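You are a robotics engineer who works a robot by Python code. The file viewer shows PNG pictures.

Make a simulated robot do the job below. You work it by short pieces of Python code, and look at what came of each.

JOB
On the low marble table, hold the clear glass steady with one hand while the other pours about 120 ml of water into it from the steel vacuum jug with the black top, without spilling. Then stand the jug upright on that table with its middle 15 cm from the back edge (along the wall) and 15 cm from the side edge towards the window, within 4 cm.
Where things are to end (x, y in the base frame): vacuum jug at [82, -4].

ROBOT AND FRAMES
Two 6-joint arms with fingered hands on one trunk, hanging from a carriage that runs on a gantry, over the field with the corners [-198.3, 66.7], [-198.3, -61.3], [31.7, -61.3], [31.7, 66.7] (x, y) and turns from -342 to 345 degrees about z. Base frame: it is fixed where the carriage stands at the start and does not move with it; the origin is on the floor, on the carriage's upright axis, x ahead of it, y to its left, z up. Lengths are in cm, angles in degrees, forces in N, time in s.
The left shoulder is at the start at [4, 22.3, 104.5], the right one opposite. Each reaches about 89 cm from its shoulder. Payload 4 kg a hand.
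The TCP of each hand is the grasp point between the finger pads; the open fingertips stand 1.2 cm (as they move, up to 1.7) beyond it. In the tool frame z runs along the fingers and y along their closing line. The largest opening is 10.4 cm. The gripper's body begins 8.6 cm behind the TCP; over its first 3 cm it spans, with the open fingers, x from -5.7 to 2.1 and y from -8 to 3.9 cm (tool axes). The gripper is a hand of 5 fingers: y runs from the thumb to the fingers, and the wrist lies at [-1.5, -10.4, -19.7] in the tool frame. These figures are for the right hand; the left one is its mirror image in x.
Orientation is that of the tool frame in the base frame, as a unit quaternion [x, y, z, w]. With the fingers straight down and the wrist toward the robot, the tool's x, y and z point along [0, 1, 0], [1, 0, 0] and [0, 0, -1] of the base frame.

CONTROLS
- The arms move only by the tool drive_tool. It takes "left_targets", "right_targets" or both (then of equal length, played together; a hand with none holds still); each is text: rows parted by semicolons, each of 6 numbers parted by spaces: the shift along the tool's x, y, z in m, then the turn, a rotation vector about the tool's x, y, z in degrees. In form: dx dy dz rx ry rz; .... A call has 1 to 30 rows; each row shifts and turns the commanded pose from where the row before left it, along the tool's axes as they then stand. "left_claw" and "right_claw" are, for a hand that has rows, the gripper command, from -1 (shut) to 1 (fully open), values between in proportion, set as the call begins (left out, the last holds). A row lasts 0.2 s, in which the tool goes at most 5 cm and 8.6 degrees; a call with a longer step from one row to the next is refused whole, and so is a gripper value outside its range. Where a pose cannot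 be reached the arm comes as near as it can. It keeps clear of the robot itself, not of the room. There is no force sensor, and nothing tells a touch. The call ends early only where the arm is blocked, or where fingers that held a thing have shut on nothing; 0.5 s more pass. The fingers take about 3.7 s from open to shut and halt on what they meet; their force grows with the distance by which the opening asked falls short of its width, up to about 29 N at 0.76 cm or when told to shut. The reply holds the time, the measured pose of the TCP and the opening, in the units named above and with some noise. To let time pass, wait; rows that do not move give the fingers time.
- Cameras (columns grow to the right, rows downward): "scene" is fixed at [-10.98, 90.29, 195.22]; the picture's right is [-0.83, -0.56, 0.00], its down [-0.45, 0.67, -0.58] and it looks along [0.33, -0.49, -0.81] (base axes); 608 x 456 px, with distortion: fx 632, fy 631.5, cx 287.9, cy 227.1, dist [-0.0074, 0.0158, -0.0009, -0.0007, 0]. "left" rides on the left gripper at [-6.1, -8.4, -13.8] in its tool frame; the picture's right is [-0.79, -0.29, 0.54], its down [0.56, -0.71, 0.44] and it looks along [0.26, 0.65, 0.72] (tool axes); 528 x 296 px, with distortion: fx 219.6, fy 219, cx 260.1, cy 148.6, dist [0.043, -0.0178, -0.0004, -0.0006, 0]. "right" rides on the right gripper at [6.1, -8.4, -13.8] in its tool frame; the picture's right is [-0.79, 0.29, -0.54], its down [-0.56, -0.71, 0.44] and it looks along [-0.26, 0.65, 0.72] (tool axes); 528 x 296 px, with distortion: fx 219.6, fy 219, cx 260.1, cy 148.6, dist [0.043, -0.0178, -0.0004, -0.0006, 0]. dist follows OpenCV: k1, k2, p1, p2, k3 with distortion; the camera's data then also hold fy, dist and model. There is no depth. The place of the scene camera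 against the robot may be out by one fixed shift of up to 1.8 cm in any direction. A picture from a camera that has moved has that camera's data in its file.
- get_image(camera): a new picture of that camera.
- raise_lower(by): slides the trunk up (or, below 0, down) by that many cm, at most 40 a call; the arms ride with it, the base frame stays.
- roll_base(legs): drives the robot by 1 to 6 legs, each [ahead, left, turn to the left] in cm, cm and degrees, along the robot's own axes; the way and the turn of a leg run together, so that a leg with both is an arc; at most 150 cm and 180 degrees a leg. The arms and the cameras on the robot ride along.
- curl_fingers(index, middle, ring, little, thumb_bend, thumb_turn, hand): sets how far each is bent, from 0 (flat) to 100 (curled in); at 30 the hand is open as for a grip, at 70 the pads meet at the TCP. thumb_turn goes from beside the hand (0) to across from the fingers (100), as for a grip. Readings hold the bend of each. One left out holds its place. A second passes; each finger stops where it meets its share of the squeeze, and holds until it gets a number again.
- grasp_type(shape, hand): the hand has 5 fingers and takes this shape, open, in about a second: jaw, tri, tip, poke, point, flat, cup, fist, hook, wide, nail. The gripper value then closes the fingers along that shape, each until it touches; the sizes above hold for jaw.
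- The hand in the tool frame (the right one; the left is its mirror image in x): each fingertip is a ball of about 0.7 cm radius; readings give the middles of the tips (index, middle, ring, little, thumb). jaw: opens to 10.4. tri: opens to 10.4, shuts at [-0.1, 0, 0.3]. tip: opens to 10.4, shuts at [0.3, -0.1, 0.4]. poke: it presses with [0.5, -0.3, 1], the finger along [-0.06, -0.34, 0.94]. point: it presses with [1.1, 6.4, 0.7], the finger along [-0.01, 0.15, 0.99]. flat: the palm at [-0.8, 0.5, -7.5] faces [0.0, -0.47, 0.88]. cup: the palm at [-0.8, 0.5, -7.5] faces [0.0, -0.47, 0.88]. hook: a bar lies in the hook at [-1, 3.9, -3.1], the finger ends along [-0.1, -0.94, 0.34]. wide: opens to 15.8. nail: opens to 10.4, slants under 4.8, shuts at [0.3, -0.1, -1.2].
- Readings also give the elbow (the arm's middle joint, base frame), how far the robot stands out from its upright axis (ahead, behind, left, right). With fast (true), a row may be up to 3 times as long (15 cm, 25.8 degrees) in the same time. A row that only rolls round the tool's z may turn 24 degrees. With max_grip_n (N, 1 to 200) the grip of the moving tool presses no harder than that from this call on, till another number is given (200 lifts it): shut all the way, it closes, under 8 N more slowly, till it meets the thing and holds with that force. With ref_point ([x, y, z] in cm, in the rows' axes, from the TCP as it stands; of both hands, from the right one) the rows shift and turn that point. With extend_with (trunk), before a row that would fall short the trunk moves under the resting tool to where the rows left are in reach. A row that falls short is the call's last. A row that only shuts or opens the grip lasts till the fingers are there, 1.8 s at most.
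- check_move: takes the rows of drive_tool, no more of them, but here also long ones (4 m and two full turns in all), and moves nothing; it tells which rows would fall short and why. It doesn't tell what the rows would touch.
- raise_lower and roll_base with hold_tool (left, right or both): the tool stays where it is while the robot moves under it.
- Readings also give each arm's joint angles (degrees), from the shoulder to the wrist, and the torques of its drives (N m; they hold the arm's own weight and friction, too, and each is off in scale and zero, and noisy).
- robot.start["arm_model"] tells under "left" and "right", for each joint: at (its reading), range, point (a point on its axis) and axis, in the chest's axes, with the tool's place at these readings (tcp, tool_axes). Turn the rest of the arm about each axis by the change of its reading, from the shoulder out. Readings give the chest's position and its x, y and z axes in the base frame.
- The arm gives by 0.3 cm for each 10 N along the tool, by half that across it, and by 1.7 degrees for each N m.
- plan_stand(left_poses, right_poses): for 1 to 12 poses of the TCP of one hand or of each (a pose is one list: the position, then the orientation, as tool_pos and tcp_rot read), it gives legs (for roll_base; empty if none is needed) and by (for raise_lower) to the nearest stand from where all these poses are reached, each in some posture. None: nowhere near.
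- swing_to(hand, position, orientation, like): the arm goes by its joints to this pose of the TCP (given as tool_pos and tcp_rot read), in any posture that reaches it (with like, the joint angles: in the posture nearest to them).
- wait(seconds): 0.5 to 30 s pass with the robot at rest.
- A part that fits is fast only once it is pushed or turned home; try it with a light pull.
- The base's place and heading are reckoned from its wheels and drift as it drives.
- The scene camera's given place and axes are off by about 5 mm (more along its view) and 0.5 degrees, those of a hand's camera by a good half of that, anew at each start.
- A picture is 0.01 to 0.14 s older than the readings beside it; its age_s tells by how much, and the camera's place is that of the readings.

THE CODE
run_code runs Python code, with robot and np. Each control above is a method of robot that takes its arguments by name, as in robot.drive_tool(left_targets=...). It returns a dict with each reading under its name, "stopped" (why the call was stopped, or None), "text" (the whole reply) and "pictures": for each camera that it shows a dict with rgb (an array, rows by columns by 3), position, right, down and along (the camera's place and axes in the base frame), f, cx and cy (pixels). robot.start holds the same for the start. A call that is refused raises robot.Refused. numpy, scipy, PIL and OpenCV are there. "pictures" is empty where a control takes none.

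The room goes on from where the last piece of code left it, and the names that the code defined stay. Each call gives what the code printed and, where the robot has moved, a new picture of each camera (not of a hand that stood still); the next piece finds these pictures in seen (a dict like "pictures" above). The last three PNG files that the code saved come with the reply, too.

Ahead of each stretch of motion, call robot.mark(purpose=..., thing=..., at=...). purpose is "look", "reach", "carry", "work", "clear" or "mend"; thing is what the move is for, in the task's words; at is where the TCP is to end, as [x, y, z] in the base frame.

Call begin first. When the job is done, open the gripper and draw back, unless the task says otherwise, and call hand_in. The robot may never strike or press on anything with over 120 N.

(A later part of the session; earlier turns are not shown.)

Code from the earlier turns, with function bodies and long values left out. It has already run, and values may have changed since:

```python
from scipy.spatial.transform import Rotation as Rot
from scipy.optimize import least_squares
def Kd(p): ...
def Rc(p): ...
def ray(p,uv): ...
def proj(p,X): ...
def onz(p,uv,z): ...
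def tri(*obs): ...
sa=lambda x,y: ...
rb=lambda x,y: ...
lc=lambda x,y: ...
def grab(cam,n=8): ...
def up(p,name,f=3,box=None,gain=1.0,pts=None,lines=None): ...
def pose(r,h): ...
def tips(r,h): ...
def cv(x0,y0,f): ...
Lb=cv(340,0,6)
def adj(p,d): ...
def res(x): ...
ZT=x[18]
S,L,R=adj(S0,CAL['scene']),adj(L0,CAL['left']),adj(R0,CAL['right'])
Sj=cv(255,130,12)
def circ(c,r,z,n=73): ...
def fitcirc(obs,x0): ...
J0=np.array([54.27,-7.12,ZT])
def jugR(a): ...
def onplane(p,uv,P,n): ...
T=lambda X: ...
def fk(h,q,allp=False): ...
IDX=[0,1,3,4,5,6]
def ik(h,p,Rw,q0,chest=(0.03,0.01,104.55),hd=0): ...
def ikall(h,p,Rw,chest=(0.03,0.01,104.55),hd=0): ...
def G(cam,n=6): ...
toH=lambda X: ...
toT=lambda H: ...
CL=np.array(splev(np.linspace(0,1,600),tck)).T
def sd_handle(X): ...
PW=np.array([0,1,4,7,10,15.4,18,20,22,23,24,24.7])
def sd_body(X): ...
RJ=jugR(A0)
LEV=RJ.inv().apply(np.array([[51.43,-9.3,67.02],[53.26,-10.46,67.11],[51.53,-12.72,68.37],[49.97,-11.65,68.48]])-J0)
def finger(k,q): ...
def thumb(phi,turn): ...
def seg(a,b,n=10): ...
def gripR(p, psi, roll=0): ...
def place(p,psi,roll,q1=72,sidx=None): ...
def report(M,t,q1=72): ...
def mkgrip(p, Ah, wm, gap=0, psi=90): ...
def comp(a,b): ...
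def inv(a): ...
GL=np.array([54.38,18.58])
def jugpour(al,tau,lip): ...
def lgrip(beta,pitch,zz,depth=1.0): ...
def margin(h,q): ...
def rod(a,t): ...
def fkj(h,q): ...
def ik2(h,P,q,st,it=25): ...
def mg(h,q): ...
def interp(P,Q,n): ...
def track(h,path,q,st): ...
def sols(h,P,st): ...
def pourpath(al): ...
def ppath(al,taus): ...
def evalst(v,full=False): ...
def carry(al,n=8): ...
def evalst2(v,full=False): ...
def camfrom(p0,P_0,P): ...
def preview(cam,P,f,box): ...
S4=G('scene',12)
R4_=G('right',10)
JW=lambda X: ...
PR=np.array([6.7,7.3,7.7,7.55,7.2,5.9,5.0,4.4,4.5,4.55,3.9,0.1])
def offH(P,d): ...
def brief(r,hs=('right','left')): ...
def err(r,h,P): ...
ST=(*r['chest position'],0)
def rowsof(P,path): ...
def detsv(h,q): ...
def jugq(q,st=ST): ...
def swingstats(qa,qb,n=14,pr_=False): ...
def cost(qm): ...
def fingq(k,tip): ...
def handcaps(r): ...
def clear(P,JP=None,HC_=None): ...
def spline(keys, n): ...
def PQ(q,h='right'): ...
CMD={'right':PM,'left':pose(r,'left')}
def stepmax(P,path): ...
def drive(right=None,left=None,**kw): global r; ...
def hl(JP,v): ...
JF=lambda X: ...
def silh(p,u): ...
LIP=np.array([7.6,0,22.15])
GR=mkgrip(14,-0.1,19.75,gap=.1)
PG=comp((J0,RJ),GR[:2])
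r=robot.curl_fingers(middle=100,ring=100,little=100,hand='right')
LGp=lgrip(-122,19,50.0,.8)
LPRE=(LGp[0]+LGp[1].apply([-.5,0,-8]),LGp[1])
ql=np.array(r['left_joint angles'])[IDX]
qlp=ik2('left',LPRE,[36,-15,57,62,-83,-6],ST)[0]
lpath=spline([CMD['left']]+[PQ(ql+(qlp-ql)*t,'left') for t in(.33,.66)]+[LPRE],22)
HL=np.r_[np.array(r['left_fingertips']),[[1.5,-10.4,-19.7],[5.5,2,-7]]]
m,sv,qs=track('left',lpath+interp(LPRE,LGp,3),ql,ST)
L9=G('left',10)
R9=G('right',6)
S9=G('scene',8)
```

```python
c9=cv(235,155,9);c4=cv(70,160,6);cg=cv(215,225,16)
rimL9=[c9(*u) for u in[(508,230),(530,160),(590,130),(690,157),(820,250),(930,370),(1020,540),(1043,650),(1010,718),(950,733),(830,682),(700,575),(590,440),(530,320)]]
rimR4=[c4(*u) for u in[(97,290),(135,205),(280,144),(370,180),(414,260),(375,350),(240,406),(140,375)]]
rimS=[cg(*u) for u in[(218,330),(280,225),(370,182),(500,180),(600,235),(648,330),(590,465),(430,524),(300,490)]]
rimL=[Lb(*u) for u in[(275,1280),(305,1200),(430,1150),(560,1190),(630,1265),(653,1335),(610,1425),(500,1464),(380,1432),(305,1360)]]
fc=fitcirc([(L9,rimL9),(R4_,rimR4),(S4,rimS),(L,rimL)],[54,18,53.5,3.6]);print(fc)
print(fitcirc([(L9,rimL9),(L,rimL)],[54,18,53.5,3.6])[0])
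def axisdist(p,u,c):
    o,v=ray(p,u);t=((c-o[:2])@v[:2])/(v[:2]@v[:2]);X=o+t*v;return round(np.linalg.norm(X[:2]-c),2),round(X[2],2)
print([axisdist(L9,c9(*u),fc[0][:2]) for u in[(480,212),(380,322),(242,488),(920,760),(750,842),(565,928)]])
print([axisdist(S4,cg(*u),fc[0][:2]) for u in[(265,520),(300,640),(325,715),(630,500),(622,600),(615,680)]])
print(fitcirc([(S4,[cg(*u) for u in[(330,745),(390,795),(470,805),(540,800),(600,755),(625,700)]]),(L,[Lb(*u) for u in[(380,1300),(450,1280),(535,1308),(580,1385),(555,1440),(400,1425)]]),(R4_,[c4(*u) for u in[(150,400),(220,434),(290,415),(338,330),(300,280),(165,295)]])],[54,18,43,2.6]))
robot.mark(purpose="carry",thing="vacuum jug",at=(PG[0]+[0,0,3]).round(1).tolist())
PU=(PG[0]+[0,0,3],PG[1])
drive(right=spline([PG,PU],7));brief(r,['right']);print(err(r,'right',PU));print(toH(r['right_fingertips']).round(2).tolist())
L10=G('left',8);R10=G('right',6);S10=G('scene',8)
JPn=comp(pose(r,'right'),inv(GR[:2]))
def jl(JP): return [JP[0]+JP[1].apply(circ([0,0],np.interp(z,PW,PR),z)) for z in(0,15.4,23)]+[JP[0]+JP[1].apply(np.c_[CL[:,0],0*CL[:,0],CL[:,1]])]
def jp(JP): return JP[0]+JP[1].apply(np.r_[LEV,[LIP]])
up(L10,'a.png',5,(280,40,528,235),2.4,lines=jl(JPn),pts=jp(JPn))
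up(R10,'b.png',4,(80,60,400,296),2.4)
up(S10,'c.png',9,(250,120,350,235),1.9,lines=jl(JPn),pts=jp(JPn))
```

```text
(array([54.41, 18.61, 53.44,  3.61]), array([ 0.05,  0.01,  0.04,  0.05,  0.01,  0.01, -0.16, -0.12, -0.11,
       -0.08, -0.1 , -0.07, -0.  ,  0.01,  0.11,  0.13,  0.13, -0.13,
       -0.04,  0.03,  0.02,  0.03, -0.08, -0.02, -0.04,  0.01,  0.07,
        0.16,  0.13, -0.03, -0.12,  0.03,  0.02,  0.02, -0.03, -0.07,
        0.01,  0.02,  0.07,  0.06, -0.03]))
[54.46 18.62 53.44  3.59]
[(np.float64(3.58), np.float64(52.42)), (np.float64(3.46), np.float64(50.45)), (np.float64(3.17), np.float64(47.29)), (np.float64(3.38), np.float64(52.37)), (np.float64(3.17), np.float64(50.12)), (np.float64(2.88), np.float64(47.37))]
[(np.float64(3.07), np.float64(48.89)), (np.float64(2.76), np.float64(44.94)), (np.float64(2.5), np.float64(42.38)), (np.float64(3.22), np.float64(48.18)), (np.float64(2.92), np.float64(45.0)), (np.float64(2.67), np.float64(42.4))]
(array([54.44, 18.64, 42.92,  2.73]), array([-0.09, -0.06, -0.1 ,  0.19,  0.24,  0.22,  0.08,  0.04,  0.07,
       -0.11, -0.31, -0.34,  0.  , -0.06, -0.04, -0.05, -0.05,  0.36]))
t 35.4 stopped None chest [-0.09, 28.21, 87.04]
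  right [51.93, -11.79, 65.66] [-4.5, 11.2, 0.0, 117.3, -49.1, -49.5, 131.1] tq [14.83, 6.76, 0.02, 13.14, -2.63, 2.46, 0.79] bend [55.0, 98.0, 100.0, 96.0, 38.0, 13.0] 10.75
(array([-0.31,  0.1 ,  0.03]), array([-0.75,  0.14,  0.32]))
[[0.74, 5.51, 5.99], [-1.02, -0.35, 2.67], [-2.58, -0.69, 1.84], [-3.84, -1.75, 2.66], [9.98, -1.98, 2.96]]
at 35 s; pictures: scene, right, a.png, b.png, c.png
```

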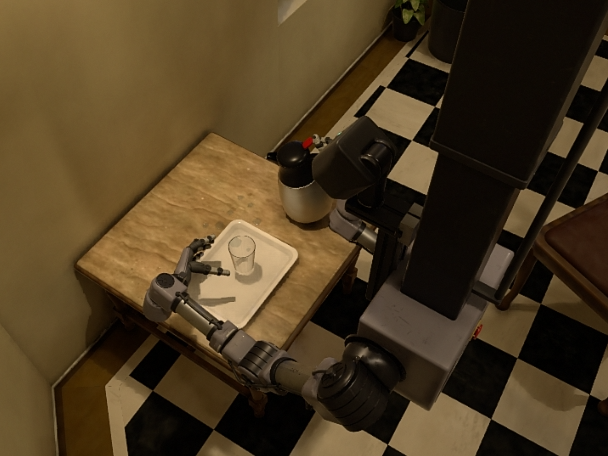

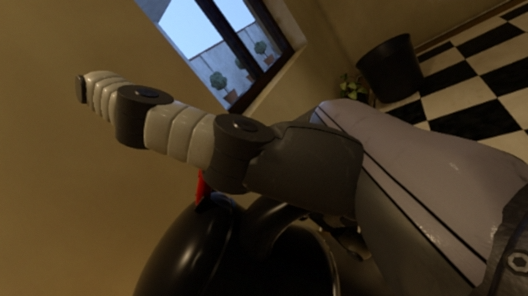

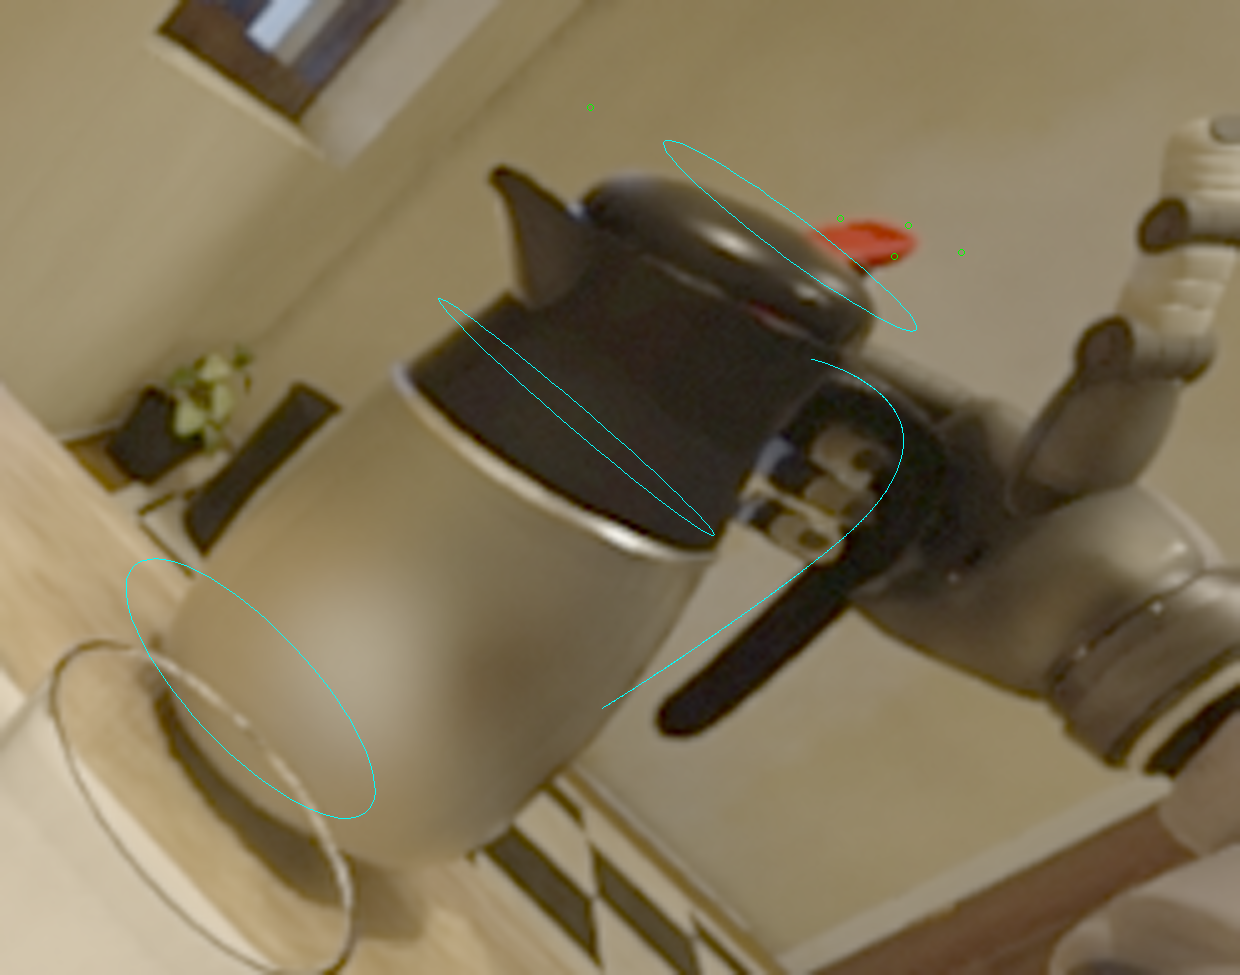

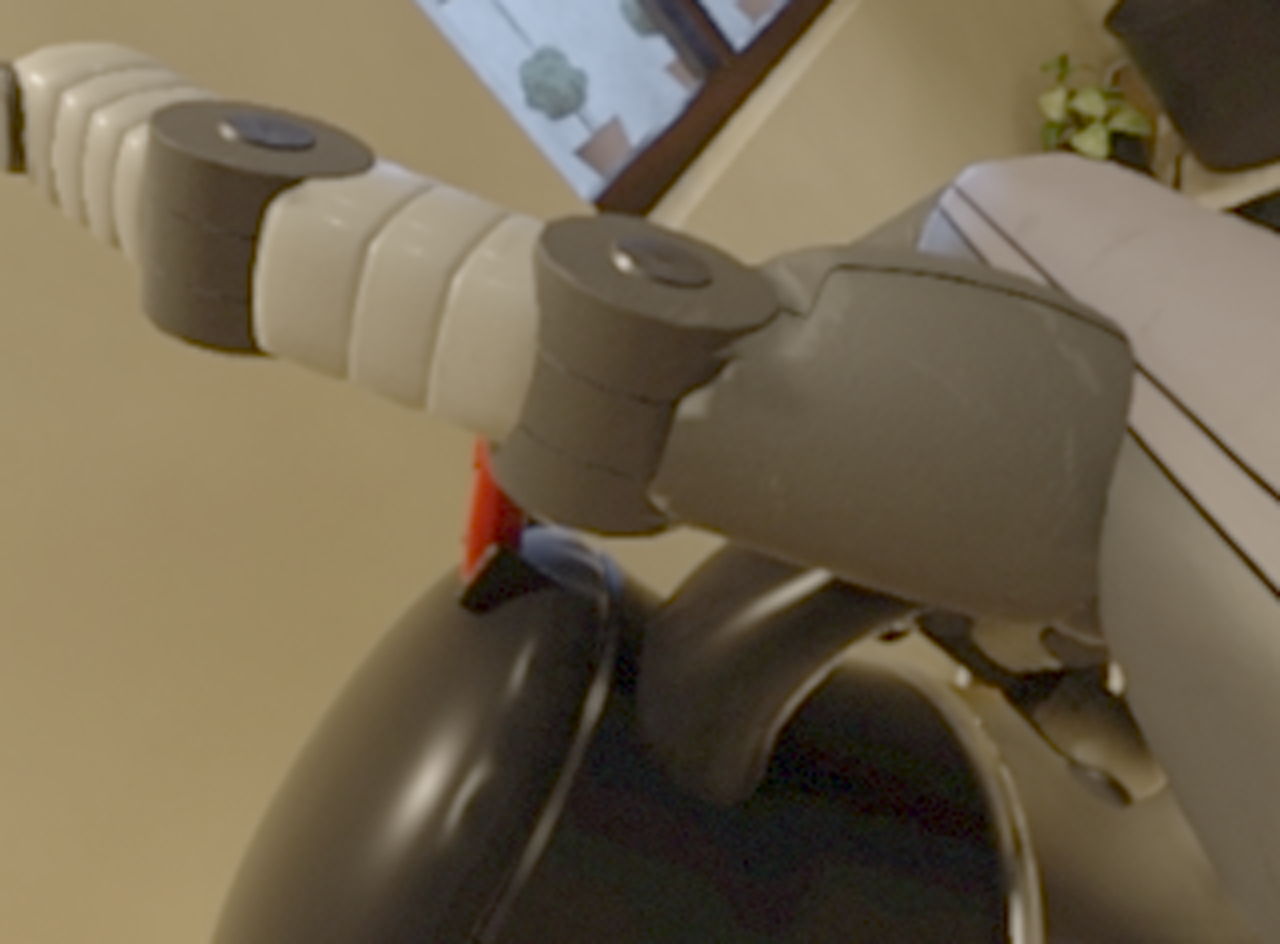

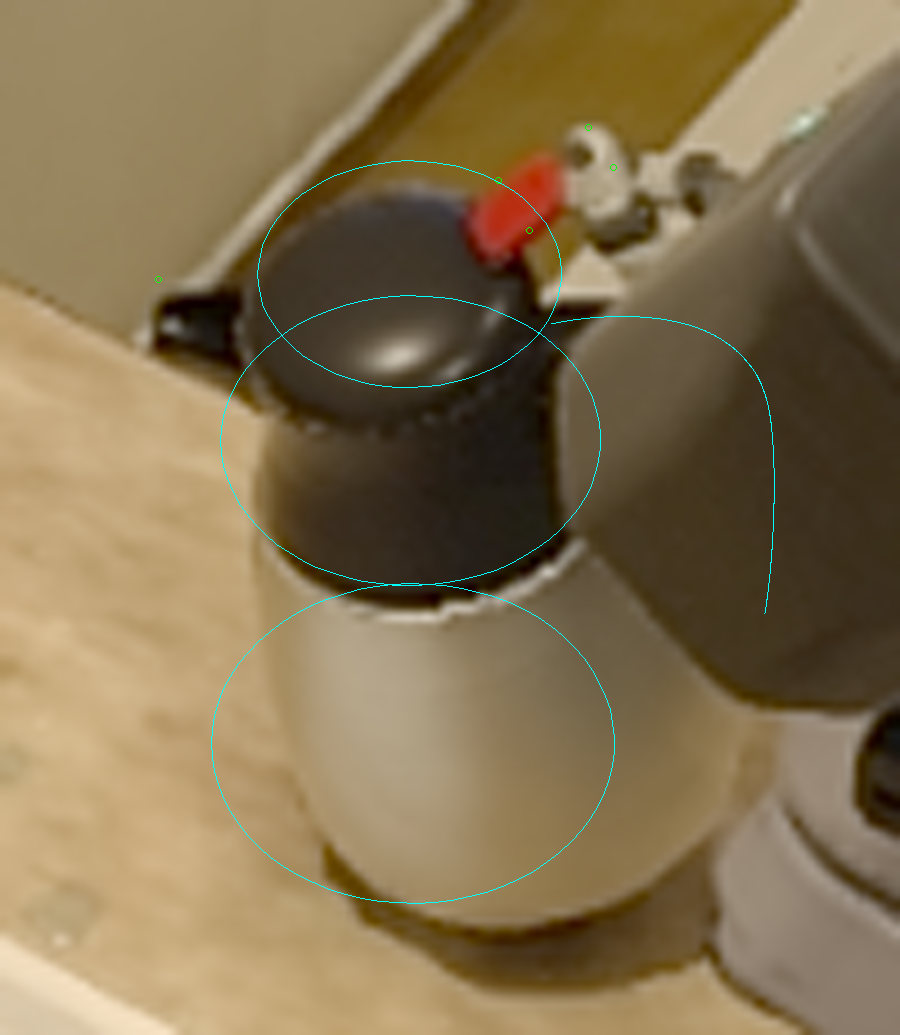

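```python
FEAT={'lip':np.array([7.6,0,22.4]),'lev':LEV.mean(0),'lugF':np.array([-3.63,-.34,24.77]),'lugR':np.array([-4.58,-.73,24.83]),'hend':np.array([-11.35,0,7.3])}
def fitjug(JP0,feats=(),band=(),sil=(),prior=.02,verbose=True):
    def mk(v): return JP0[0]+v[:3]+JP0[1].apply([0,0,18])-(Rot.from_rotvec(v[3:]/20)*JP0[1]).apply([0,0,18]),Rot.from_rotvec(v[3:]/20)*JP0[1]
    rf=[(ray(p,u),FEAT[k]) for p,u,k in feats];rb_=[ray(p,u) for p,u in band];rs=[ray(p,u) for p,u in sil]
    cb=circ([0,0],5.92,15.5,721)
    def f(v):
        JP=mk(v);Ri=JP[1].inv();o_=[]
        for (o,d),X in rf: o_+=list(np.cross(JP[0]+JP[1].apply(X)-o,d))
        W=JP[0]+JP[1].apply(cb)
        for o,d in rb_: o_.append(np.linalg.norm(np.cross(W-o,d),axis=1).min())
        for o,d in rs:
            t0=(JP[0]+JP[1].apply([0,0,12])-o)@d
            o_.append(.6*sd_body(Ri.apply(o+np.linspace(t0-15,t0+15,200)[:,None]*d-JP[0])).min())
        return np.r_[o_,prior*v]
    def jac(v):
        f0=f(v);return np.array([(f(v+.03*e)-f0)/.03 for e in np.eye(6)]).T
    so=least_squares(f,np.zeros(6),jac=jac,loss='soft_l1',f_scale=.3);JP=mk(so.x)
    if verbose: print('fit',JP[0],JP[1].as_euler('ZYX',degrees=True),'res',np.abs(so.fun[:-6]).max().round(2),np.sqrt((so.fun[:-6]**2).mean()).round(2))
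    return JP
cl9=cv(330,55,6);cs=cv(250,120,9);cr=cv(80,60,4);cl10=cv(280,40,5)
print(JF(tri((L9,cl9(322,120)),(S9,cs(165,325)))[0]),JF(tri((L9,cl9(350,812)),(S,Sj(938,788)))[0]))
J9=fitjug((J0,RJ),[(L9,cl9(322,120),'lip'),(L9,cl9(350,812),'hend'),(R9,cr(470,500),'lugF'),(S9,cs(165,325),'lip')],[(L9,cl9(*u)) for u in[(155,350),(255,460),(360,550),(450,610)]]+[(S9,cs(*u)) for u in[(240,560),(310,620),(400,640),(480,625),(560,575)]])
J10=fitjug(JPn,[(L10,cl10(497,173),'lip'),(L10,cl10(670,725),'hend'),(R10,cr(462,600),'lugF'),(R10,cr(497,547),'lugR'),(S10,cs(150,328),'lip'),(S10,cs(521,207),'lev')],[(L10,cl10(*u)) for u in[(400,375),(470,450),(560,505),(630,540),(700,555)]]+[(S10,cs(*u)) for u in[(265,548),(330,600),(420,617),(500,598),(575,548)]],[(R10,cr(*u)) for u in[(215,935),(280,780),(380,640)]]+[(L10,cl10(*u)) for u in[(300,455),(210,565),(640,665),(530,800)]]+[(S10,cs(*u)) for u in[(265,700),(310,830),(480,932)]])
def jstate(JP,P):
    low=(JP[0]+JP[1].apply(circ([0,0],6.7,0)))[:,2].min()-ZT
    rel=comp(inv(P),JP);Hh=lambda X:toH(rel[0]+rel[1].apply(X))
    h=Hh(np.c_[CL[:,0],0*CL[:,0],CL[:,1]])
    print('lowest',round(low,2),'lever FL FR RR RL',Hh(LEV).round(1).tolist(),'handle',[h[np.argmin(abs(h[150:,0]-xx))+150].round(1).tolist() for xx in(-1,-2.6,-4,-5.8)]);return rel
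jstate(J10,pose(r,'right'))
up(L10,'a.png',5,(280,40,528,235),2.4,lines=jl(J10),pts=jp(J10))
q=np.array(r['right_joint angles'])[IDX];a,b,Pj,A=fkj('right',q)
com=J10[0]+J10[1].apply([-.3,0,9])-ST[:3]
print('Nm per 10N',np.cross(A,com-Pj)[:,2]/10,'delta',np.array(r['right_joint torques'])[IDX]-np.array([8.31,4.23,7.24,-1.11,.78,-.06]))
```

```text
[ 7.37 -0.12 22.57] [-11.29   0.49   7.87]
fit [54.11 -7.51 42.99] [27.93  0.47 -1.04] res 0.26 0.1
fit [50.62 -9.5  44.73] [25.15 12.13 -2.69] res 0.44 0.13
lowest 0.5 lever FL FR RR RL [[4.1, -0.0, 7.6], [4.3, 2.0, 8.5], [5.5, 2.9, 5.7], [5.5, 1.1, 5.0]] handle [[-1.0, -0.9, 1.0], [-2.6, -0.9, 0.5], [-4.0, -0.9, 0.3], [-5.8, -0.9, 0.2]]
Nm per 10N [ 4.79  1.43  4.65 -1.07  1.2   0.63] delta [ 6.52  2.53  5.9  -1.52  1.68  0.85]
at 35 s; pictures: a.png
```

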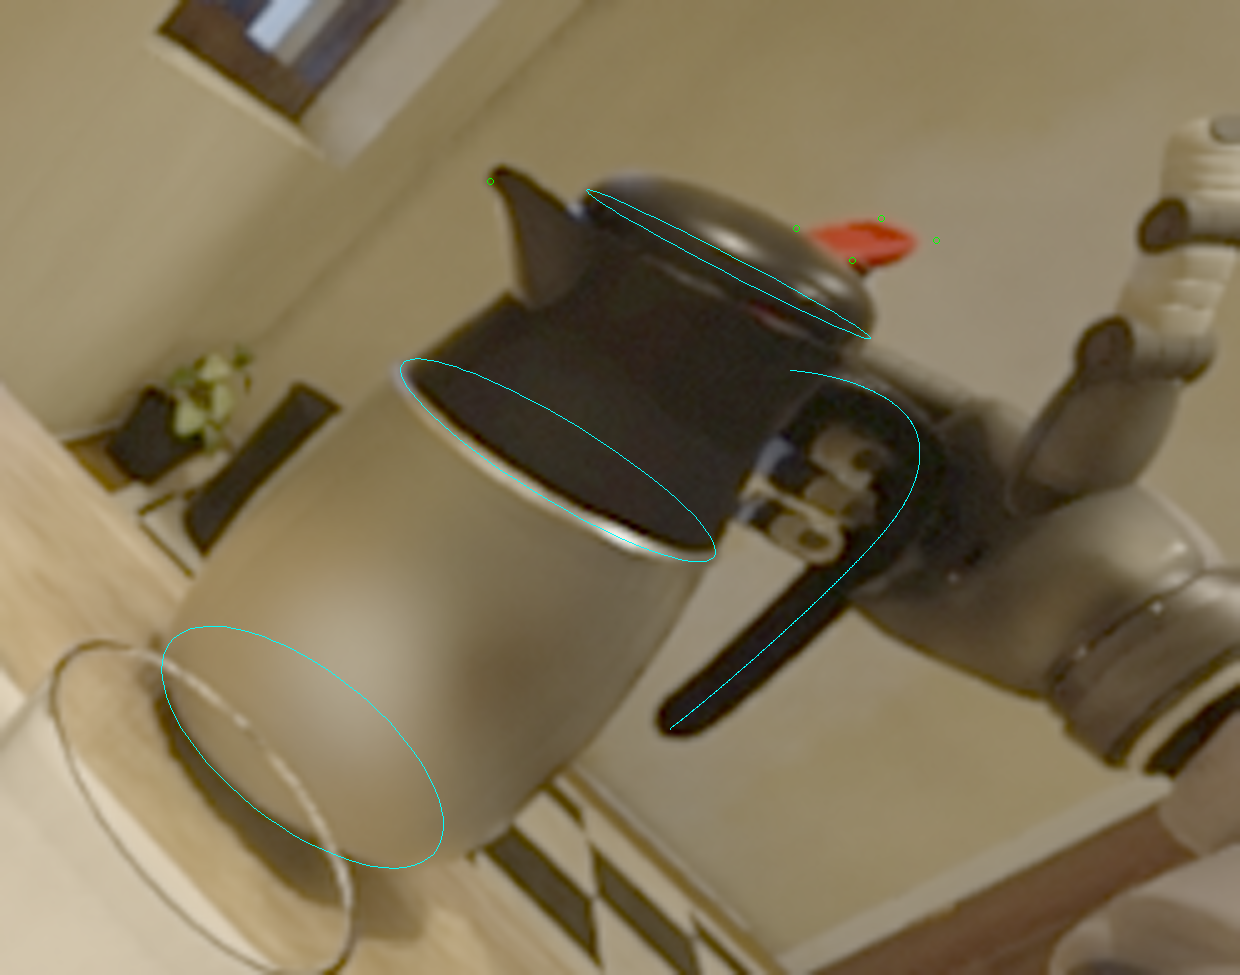

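```python
FEAT['lip']=np.array([7.5,0,22.5]);FEAT['hend']=np.array([-11.33,0,7.6]);LIP=np.array([7.55,0,22.3])
GL=np.array([54.45,18.62]);ZR=53.45
REL=comp(inv(pose(r,'right')),J10)      # jug in tool
def vol(tau,sill,wall=.7):
    g=np.mgrid[-7.5:7.5:.2,-7.5:7.5:.2,1.2:22:.2].reshape(3,-1).T
    g=g[np.hypot(g[:,0],g[:,1])<np.interp(g[:,2],PW,PR)-wall]
    return [int(((-(g[:,0]-sill[0])*np.sin(t)+(g[:,2]-sill[1])*np.cos(t))<0).sum()*.008) for t in np.radians(tau)]
tt=[0,40,50,55,60,65,70,75,80,85]
print(vol(tt,(7.5,22.2)),vol(tt,(4,19.5)),vol(tt,(7.5,22.2),1.4))
LGp=lgrip(-122,19,50.0,.8)
J1=(np.array([54.0,-8.0,ZT+6.0]),Rot.from_euler('ZYX',[45,13,0],degrees=True));P1=comp(J1,inv(REL))
rp=spline([CMD['right'],(CMD['right'][0]+[.2,.1,2.2],CMD['right'][1]),P1],14);lp=spline([LPRE,LGp],14)
print(track('right',rp,np.array(r['right_joint angles'])[IDX],ST)[:2],stepmax(CMD['right'],rp))
robot.mark(purpose="reach",thing="clear glass",at=LGp[0].round(1).tolist())
drive(right=rp,left=lp);brief(r);print(err(r,'left',LGp),err(r,'right',P1));print(toH(r['right_fingertips']).round(2).tolist())
L11=G('left',8);R11=G('right',6);S11=G('scene',8)
JPn=comp(pose(r,'right'),REL)
up(L11,'a.png',4,(200,0,528,296),2.0,lines=jl(JPn)+[circ(GL,3.6,ZR)],pts=jp(JPn))
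up(R11,'b.png',3,(80,60,400,296),2.4)
up(S11,'c.png',6,(170,110,350,310),1.6,lines=jl(JPn),pts=jp(JPn))
```

```text
[2246, 1876, 1579, 1352, 1072, 793, 541, 322, 147, 30] [2140, 1895, 1726, 1596, 1423, 1214, 1001, 796, 601, 422] [1752, 1497, 1273, 1096, 863, 622, 403, 218, 79, 3]
(np.float64(22.73425496286636), np.float64(6.313810584937017)) (np.float64(0.76), np.float64(2.78))
t 39.4 stopped None chest [-0.08, 28.21, 87.04]
  right [57.04, -10.03, 69.5] [2.4, 22.4, 0.0, 120.3, -15.6, -47.8, 112.7] tq [17.49, 9.01, 0.09, 12.01, -2.25, 3.28, 0.7] bend [55.0, 98.0, 100.0, 96.0, 38.0, 13.0] 10.75
  left [53.9, 18.0, 49.96] [30.6, -14.4, 0.0, 66.1, 60.9, -79.9, -1.3] tq [15.63, -5.58, -1.38, 7.07, 0.77, 0.19, -0.08] bend [30.0, 30.0, 30.0, 30.0, 30.0, 98.0] 10.38
(array([-0.15,  0.02,  0.22]), array([-0.14,  0.01,  0.15])) (array([ 0.15,  0.16, -0.07]), array([ 0.1 , -0.09,  0.2 ]))
[[0.74, 5.51, 5.99], [-1.0, -0.56, 2.66], [-2.58, -0.69, 1.84], [-3.84, -1.75, 2.66], [9.98, -1.98, 2.96]]
at 39 s; pictures: scene, right, left, a.png, b.png, c.png
```

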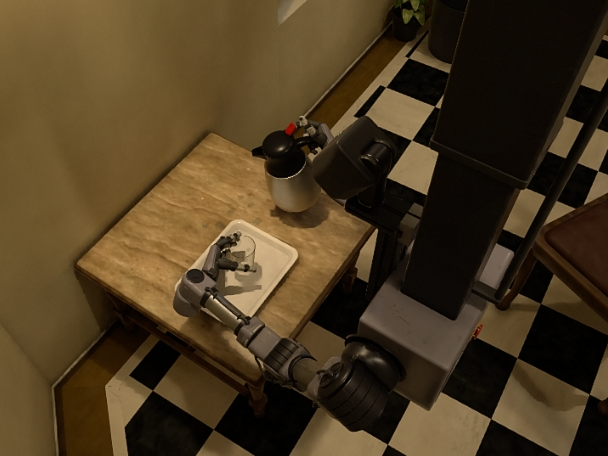

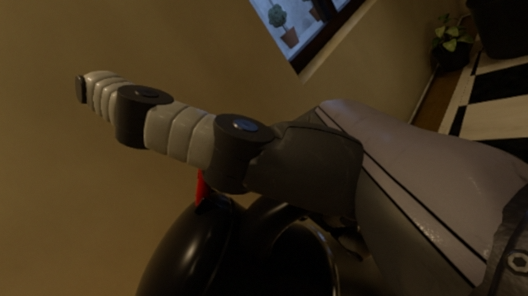

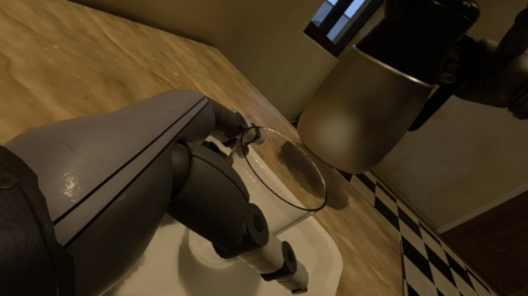

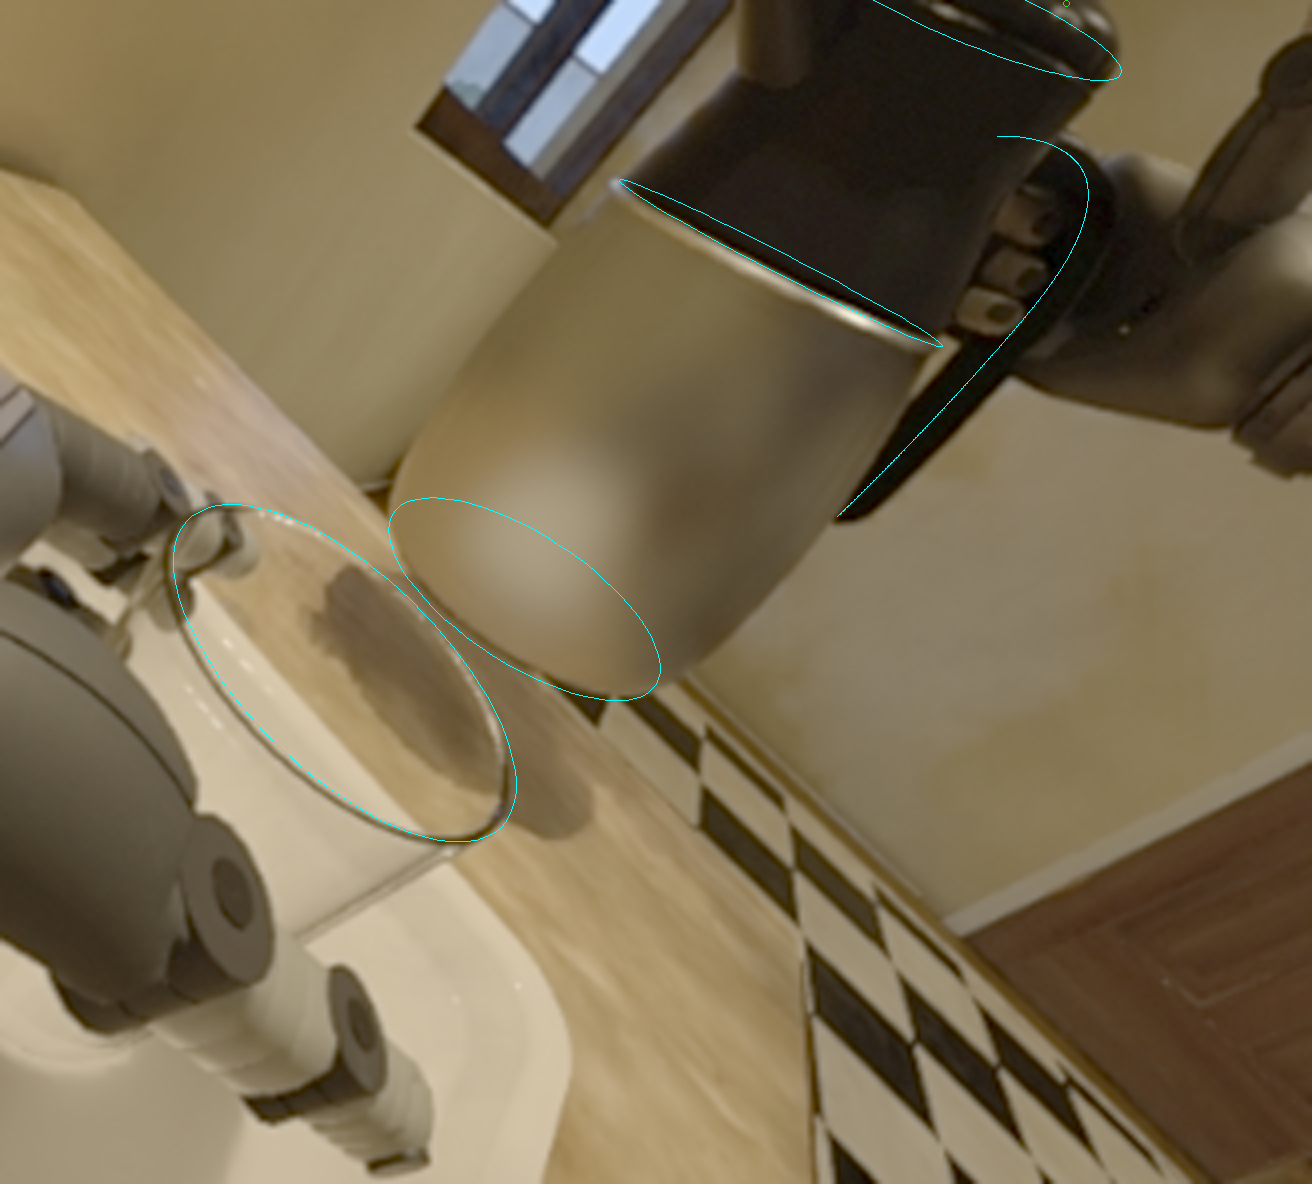

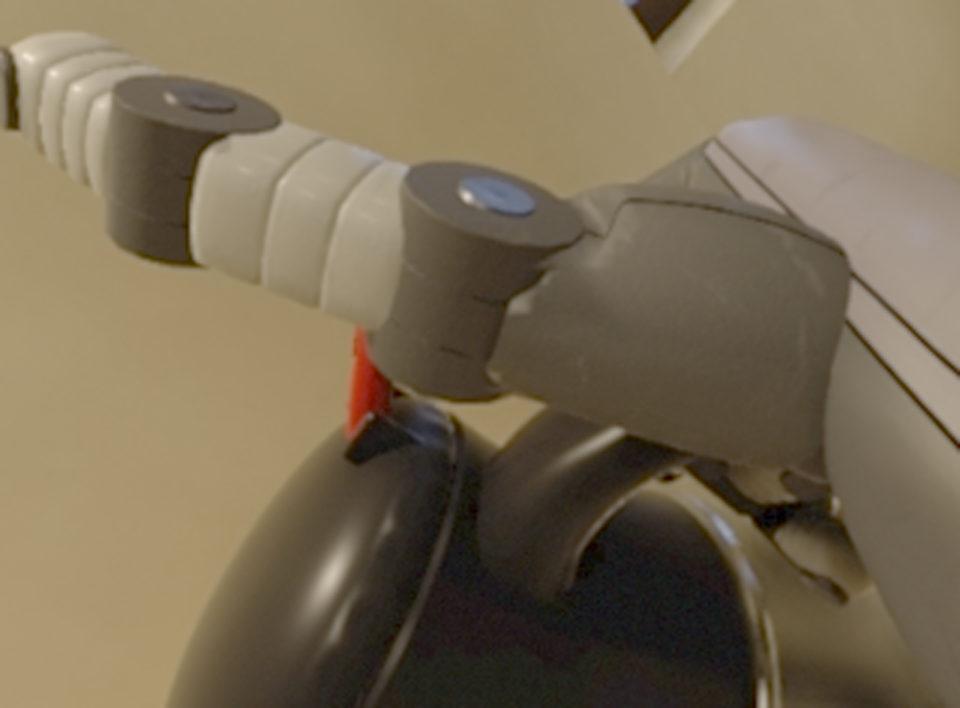

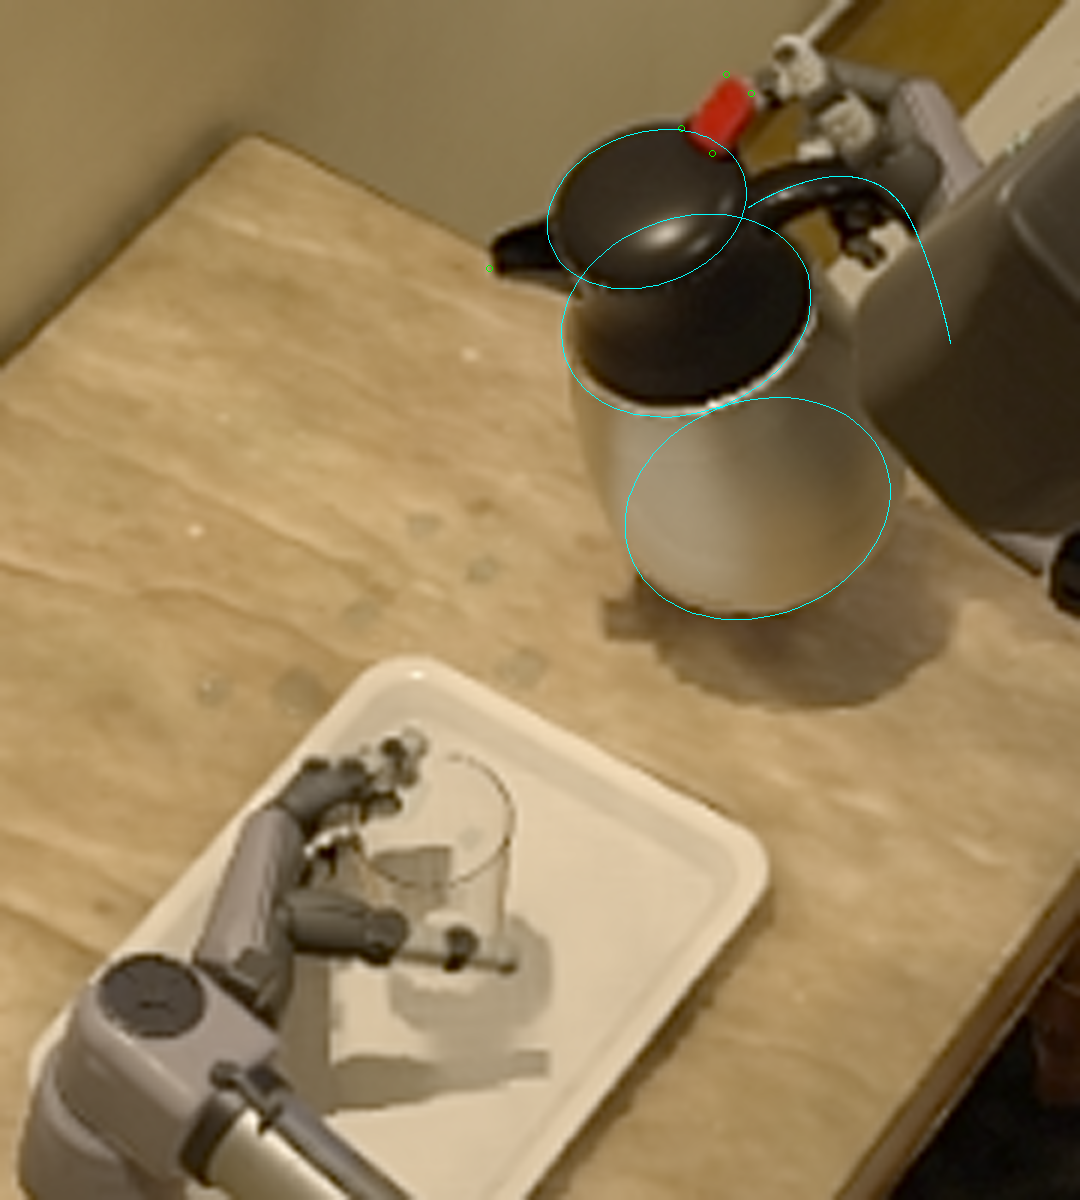

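```python
drive(left=[LGp],left_claw=-1,max_grip_n=10);brief(r);print(r['left_fingertips']);print(toH(r['right_fingertips']).round(2).tolist())
L12=G('left',10);S12=G('scene',8)
up(L12,'a.png',6,(170,100,370,296),1.6,lines=[circ(GL,3.6,ZR),circ(GL,3.0,48.6),circ(GL,2.7,43)])
up(S12,'b.png',12,(200,215,280,295),1.2,lines=[circ(GL,3.6,ZR)])
```

```text
t 41.9 stopped None chest [-0.1, 28.21, 87.04]
  right [57.02, -10.03, 69.49] [2.4, 22.4, 0.0, 120.3, -15.6, -47.8, 112.7] tq [16.95, 9.12, 0.09, 12.21, -2.13, 3.22, 0.72] bend [55.0, 98.0, 100.0, 96.0, 38.0, 13.0] 10.75
  left [53.97, 18.08, 49.97] [30.6, -14.3, 0.0, 66.0, 60.9, -79.9, -1.4] tq [15.1, -5.36, -1.27, 7.35, 0.78, 0.23, -0.04] bend [48.0, 48.0, 49.0, 52.0, 47.0, 99.0] 5.76
[[-0.9, 3.47, 0.45], [0.99, 3.62, 0.36], [2.9, 3.48, 0.02], [5.04, 3.04, -1.19], [0.02, -3.84, 0.31]]
[[0.74, 5.51, 5.99], [-1.0, -0.56, 2.66], [-2.58, -0.69, 1.84], [-3.84, -1.75, 2.66], [9.98, -1.98, 2.96]]
at 42 s; pictures: scene, left, a.png, b.png
```

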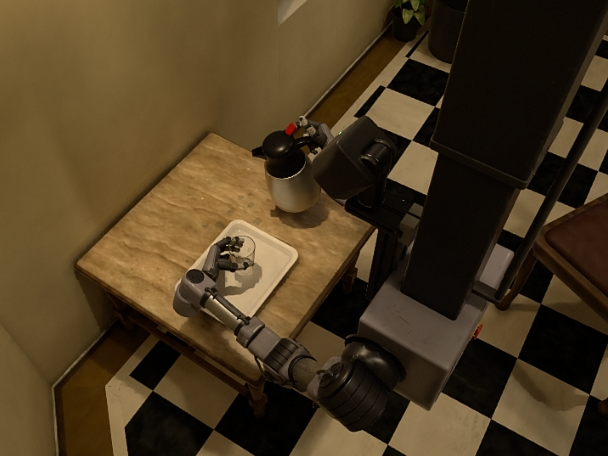

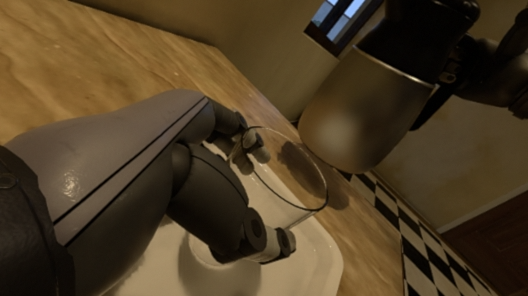

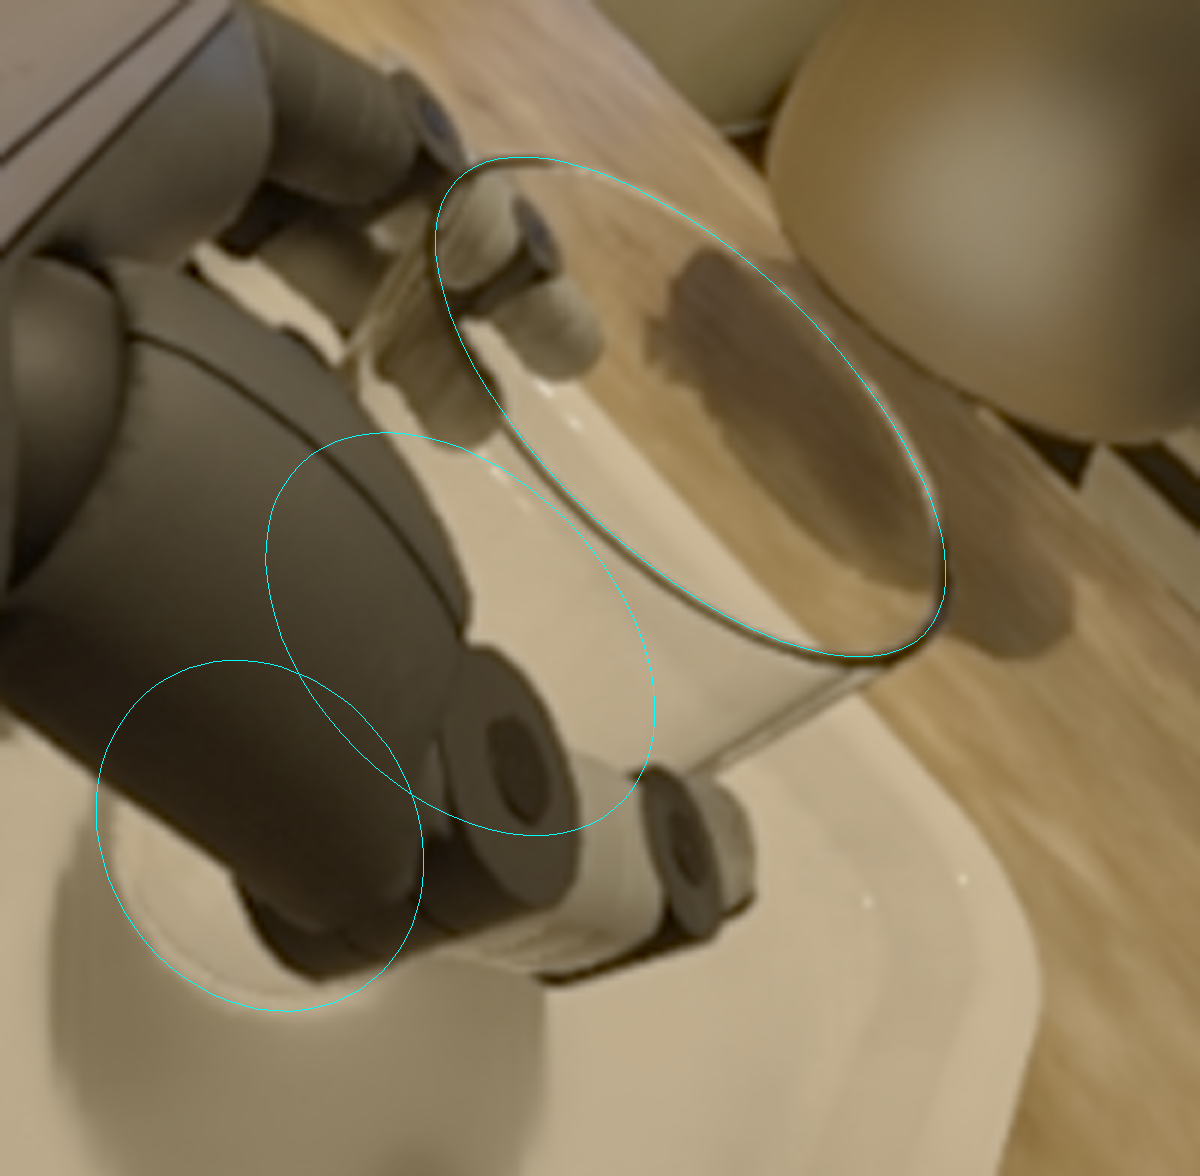

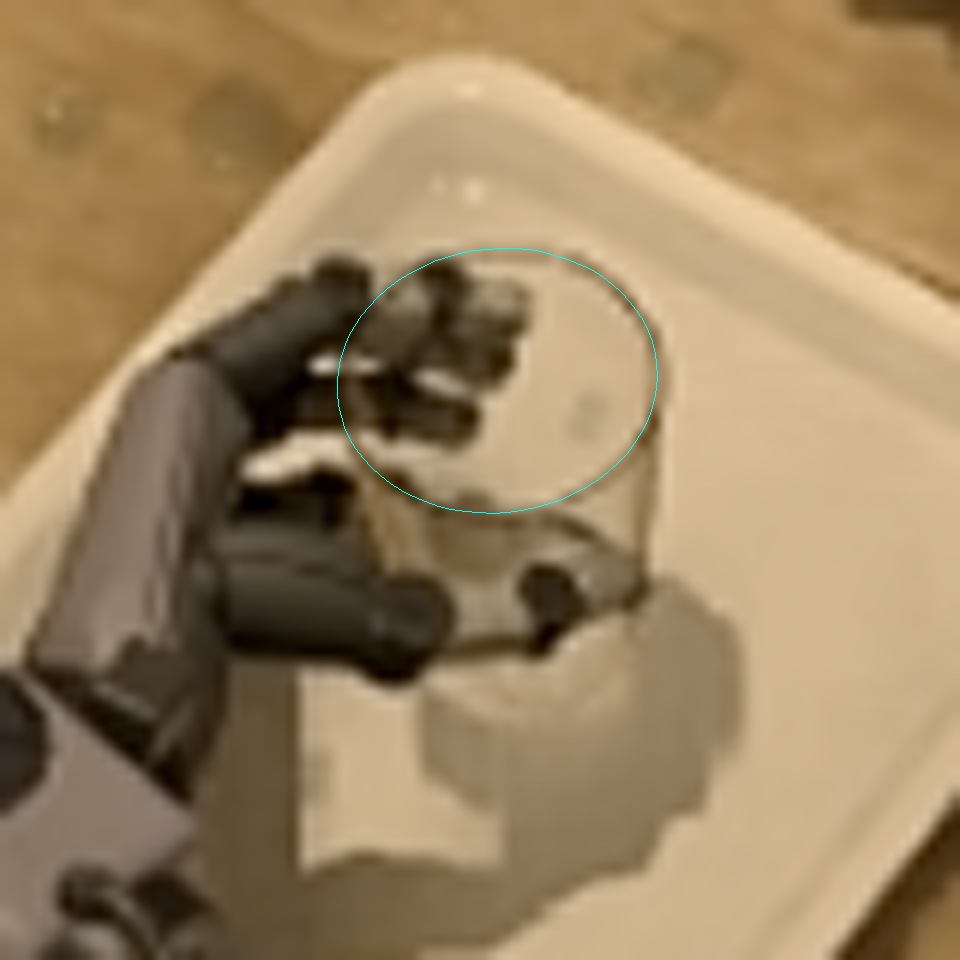

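```python
AL=125
def jpour(tau,z,back=1.0,side=0,al=None):
    al=al or AL
    return jugpour(al,tau,np.r_[GL,z]+jugR(al).apply([-back,side,0]))
def zlip(tau): return max(55.8,46.4+22.3*np.cos(np.radians(tau))-.85*np.sin(np.radians(tau)))
JA=jpour(48,zlip(48),1.5)
JM=(np.array([61.0,-6.5,ZT+7.0]),Rot.from_euler('ZYX',[90,24,0],degrees=True))
jpth=spline([J1,JM,JA],26);rp=[comp(J,inv(REL)) for J in jpth]
OB=np.r_[circ(GL,3.7,ZR),tips(r,'left'),LGp[0]+LGp[1].apply([[-2,4.6,-3.4],[-2,3,-7]])]
qn=np.array(r['right_joint angles'])[IDX]
more=[comp(jpour(t,zlip(t),1.5),inv(REL)) for t in(62,75,85,95)]
m,sv,qs=track('right',rp+more,qn,ST);print(m,sv,stepmax(CMD['right'],rp))
for P,q in list(zip(rp+more,qs))[1::2]:
    J=comp(P,REL);print(q.round(),sd_body(J[1].inv().apply(OB-J[0])).min().round(1),(J[0]+J[1].apply(circ([0,0],6.9,0)))[:,2].min().round(1))
print(robot.check_move(right_targets=rowsof(CMD['right'],rp+more))['text'])
```

```text
0.771051501388186 7.048379206024347 (np.float64(1.39), np.float64(4.33))
[  3.  25. 120. -10. -46. 110.] 14.3 47.2
[  4.  28. 118.  -1. -44. 105.] 14.2 47.2
[  7.  30. 116.  11. -43.  96.] 13.9 47.2
[ 11.  31. 114.  25. -42.  84.] 13.5 47.1
[ 15.  32. 111.  39. -44.  70.] 13.0 47.1
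[ 20.  32. 107.  51. -48.  57.] 12.4 47.0
[ 25.  31. 103.  60. -53.  45.] 11.8 47.0
[ 29.  28. 100.  65. -59.  35.] 10.8 46.8
[ 32.  25.  98.  66. -65.  27.] 9.6 46.7
[ 35.  21.  97.  66. -71.  21.] 8.3 46.5
[ 36.  18.  96.  65. -76.  15.] 7.1 46.4
[ 37.  15.  96.  63. -79.  11.] 6.1 46.3
[ 38.  13.  96.  62. -81.   8.] 5.5 46.3
[ 32.  -3. 110.  33. -89. -10.] 4.5 50.7
[ 29. -22. 117.   6. -91. -34.] 5.5 58.4
right hand would fall short: row 30 (row 30: the arm would meet the robot's body; short by 1.2 cm and 6.0 degrees; another posture of the arm reaches the last pose; with extend_with the robot looks for a place from which the rows are in reach)
right fingertips at the last pose, as now bent (base frame): [[60.4, 20.8, 68.3], [56.3, 16.5, 72.2], [57.0, 15.2, 73.2], [56.9, 13.4, 72.7], [49.0, 24.7, 70.6]]
at 42 s; pictures: scene
```

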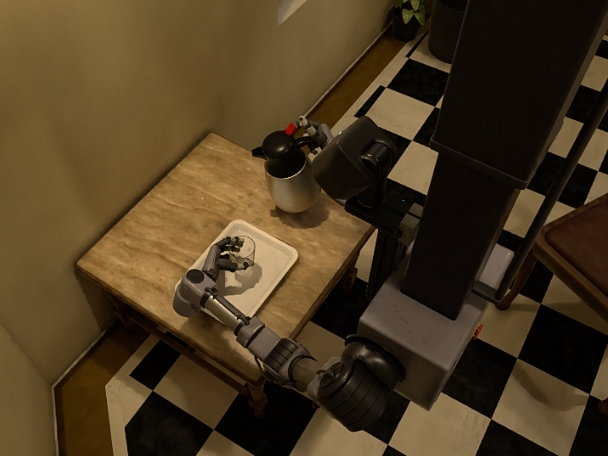

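```python
JA=jpour(48,zlip(48)+1.0,2.0);JM=(np.array([61.0,-6.8,ZT+7.5]),JM[1])
jpth=spline([J1,JM,JA],26);rp=[comp(J,inv(REL)) for J in jpth]
robot.mark(purpose="carry",thing="vacuum jug",at=rp[-1][0].round(1).tolist())
drive(right=rp);brief(r);print(err(r,'right',rp[-1]));print(toH(r['right_fingertips']).round(2).tolist())
L13=G('left',8);R13=G('right',6);S13=G('scene',8)
JPn=comp(pose(r,'right'),REL)
up(L13,'a.png',4,(200,0,528,296),2.2,lines=jl(JPn),pts=jp(JPn))
up(R13,'b.png',4,(40,60,400,296),2.4,pts=JPn[0]+JPn[1].apply([FEAT['lugF'],FEAT['lugR']]))
up(S13,'c.png',8,(190,130,330,290),1.8,lines=jl(JPn),pts=jp(JPn))
```

```text
t 47.6 stopped None chest [-0.14, 28.2, 87.04]
  right [63.86, 11.63, 68.89] [38.7, 13.8, 0.0, 94.6, 63.3, -80.7, 8.5] tq [26.75, 3.48, 0.84, 11.17, 0.87, 2.69, 0.19] bend [55.0, 99.0, 100.0, 100.0, 38.0, 13.0] 10.75
  left [53.92, 18.05, 49.97] [30.7, -14.3, 0.0, 66.0, 61.0, -79.9, -1.4] tq [15.71, -4.78, -1.26, 6.91, 0.82, 0.17, -0.08] bend [48.0, 48.0, 49.0, 53.0, 47.0, 99.0] 5.78
(array([-0.01,  0.21, -0.23]), array([ 1.21, -0.01,  0.03]))
[[0.74, 5.51, 5.99], [-1.0, -0.4, 2.43], [-2.52, -0.56, 1.81], [-3.97, -2.19, 1.62], [9.98, -1.98, 2.96]]
at 48 s; pictures: scene, right, a.png, b.png, c.png
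```

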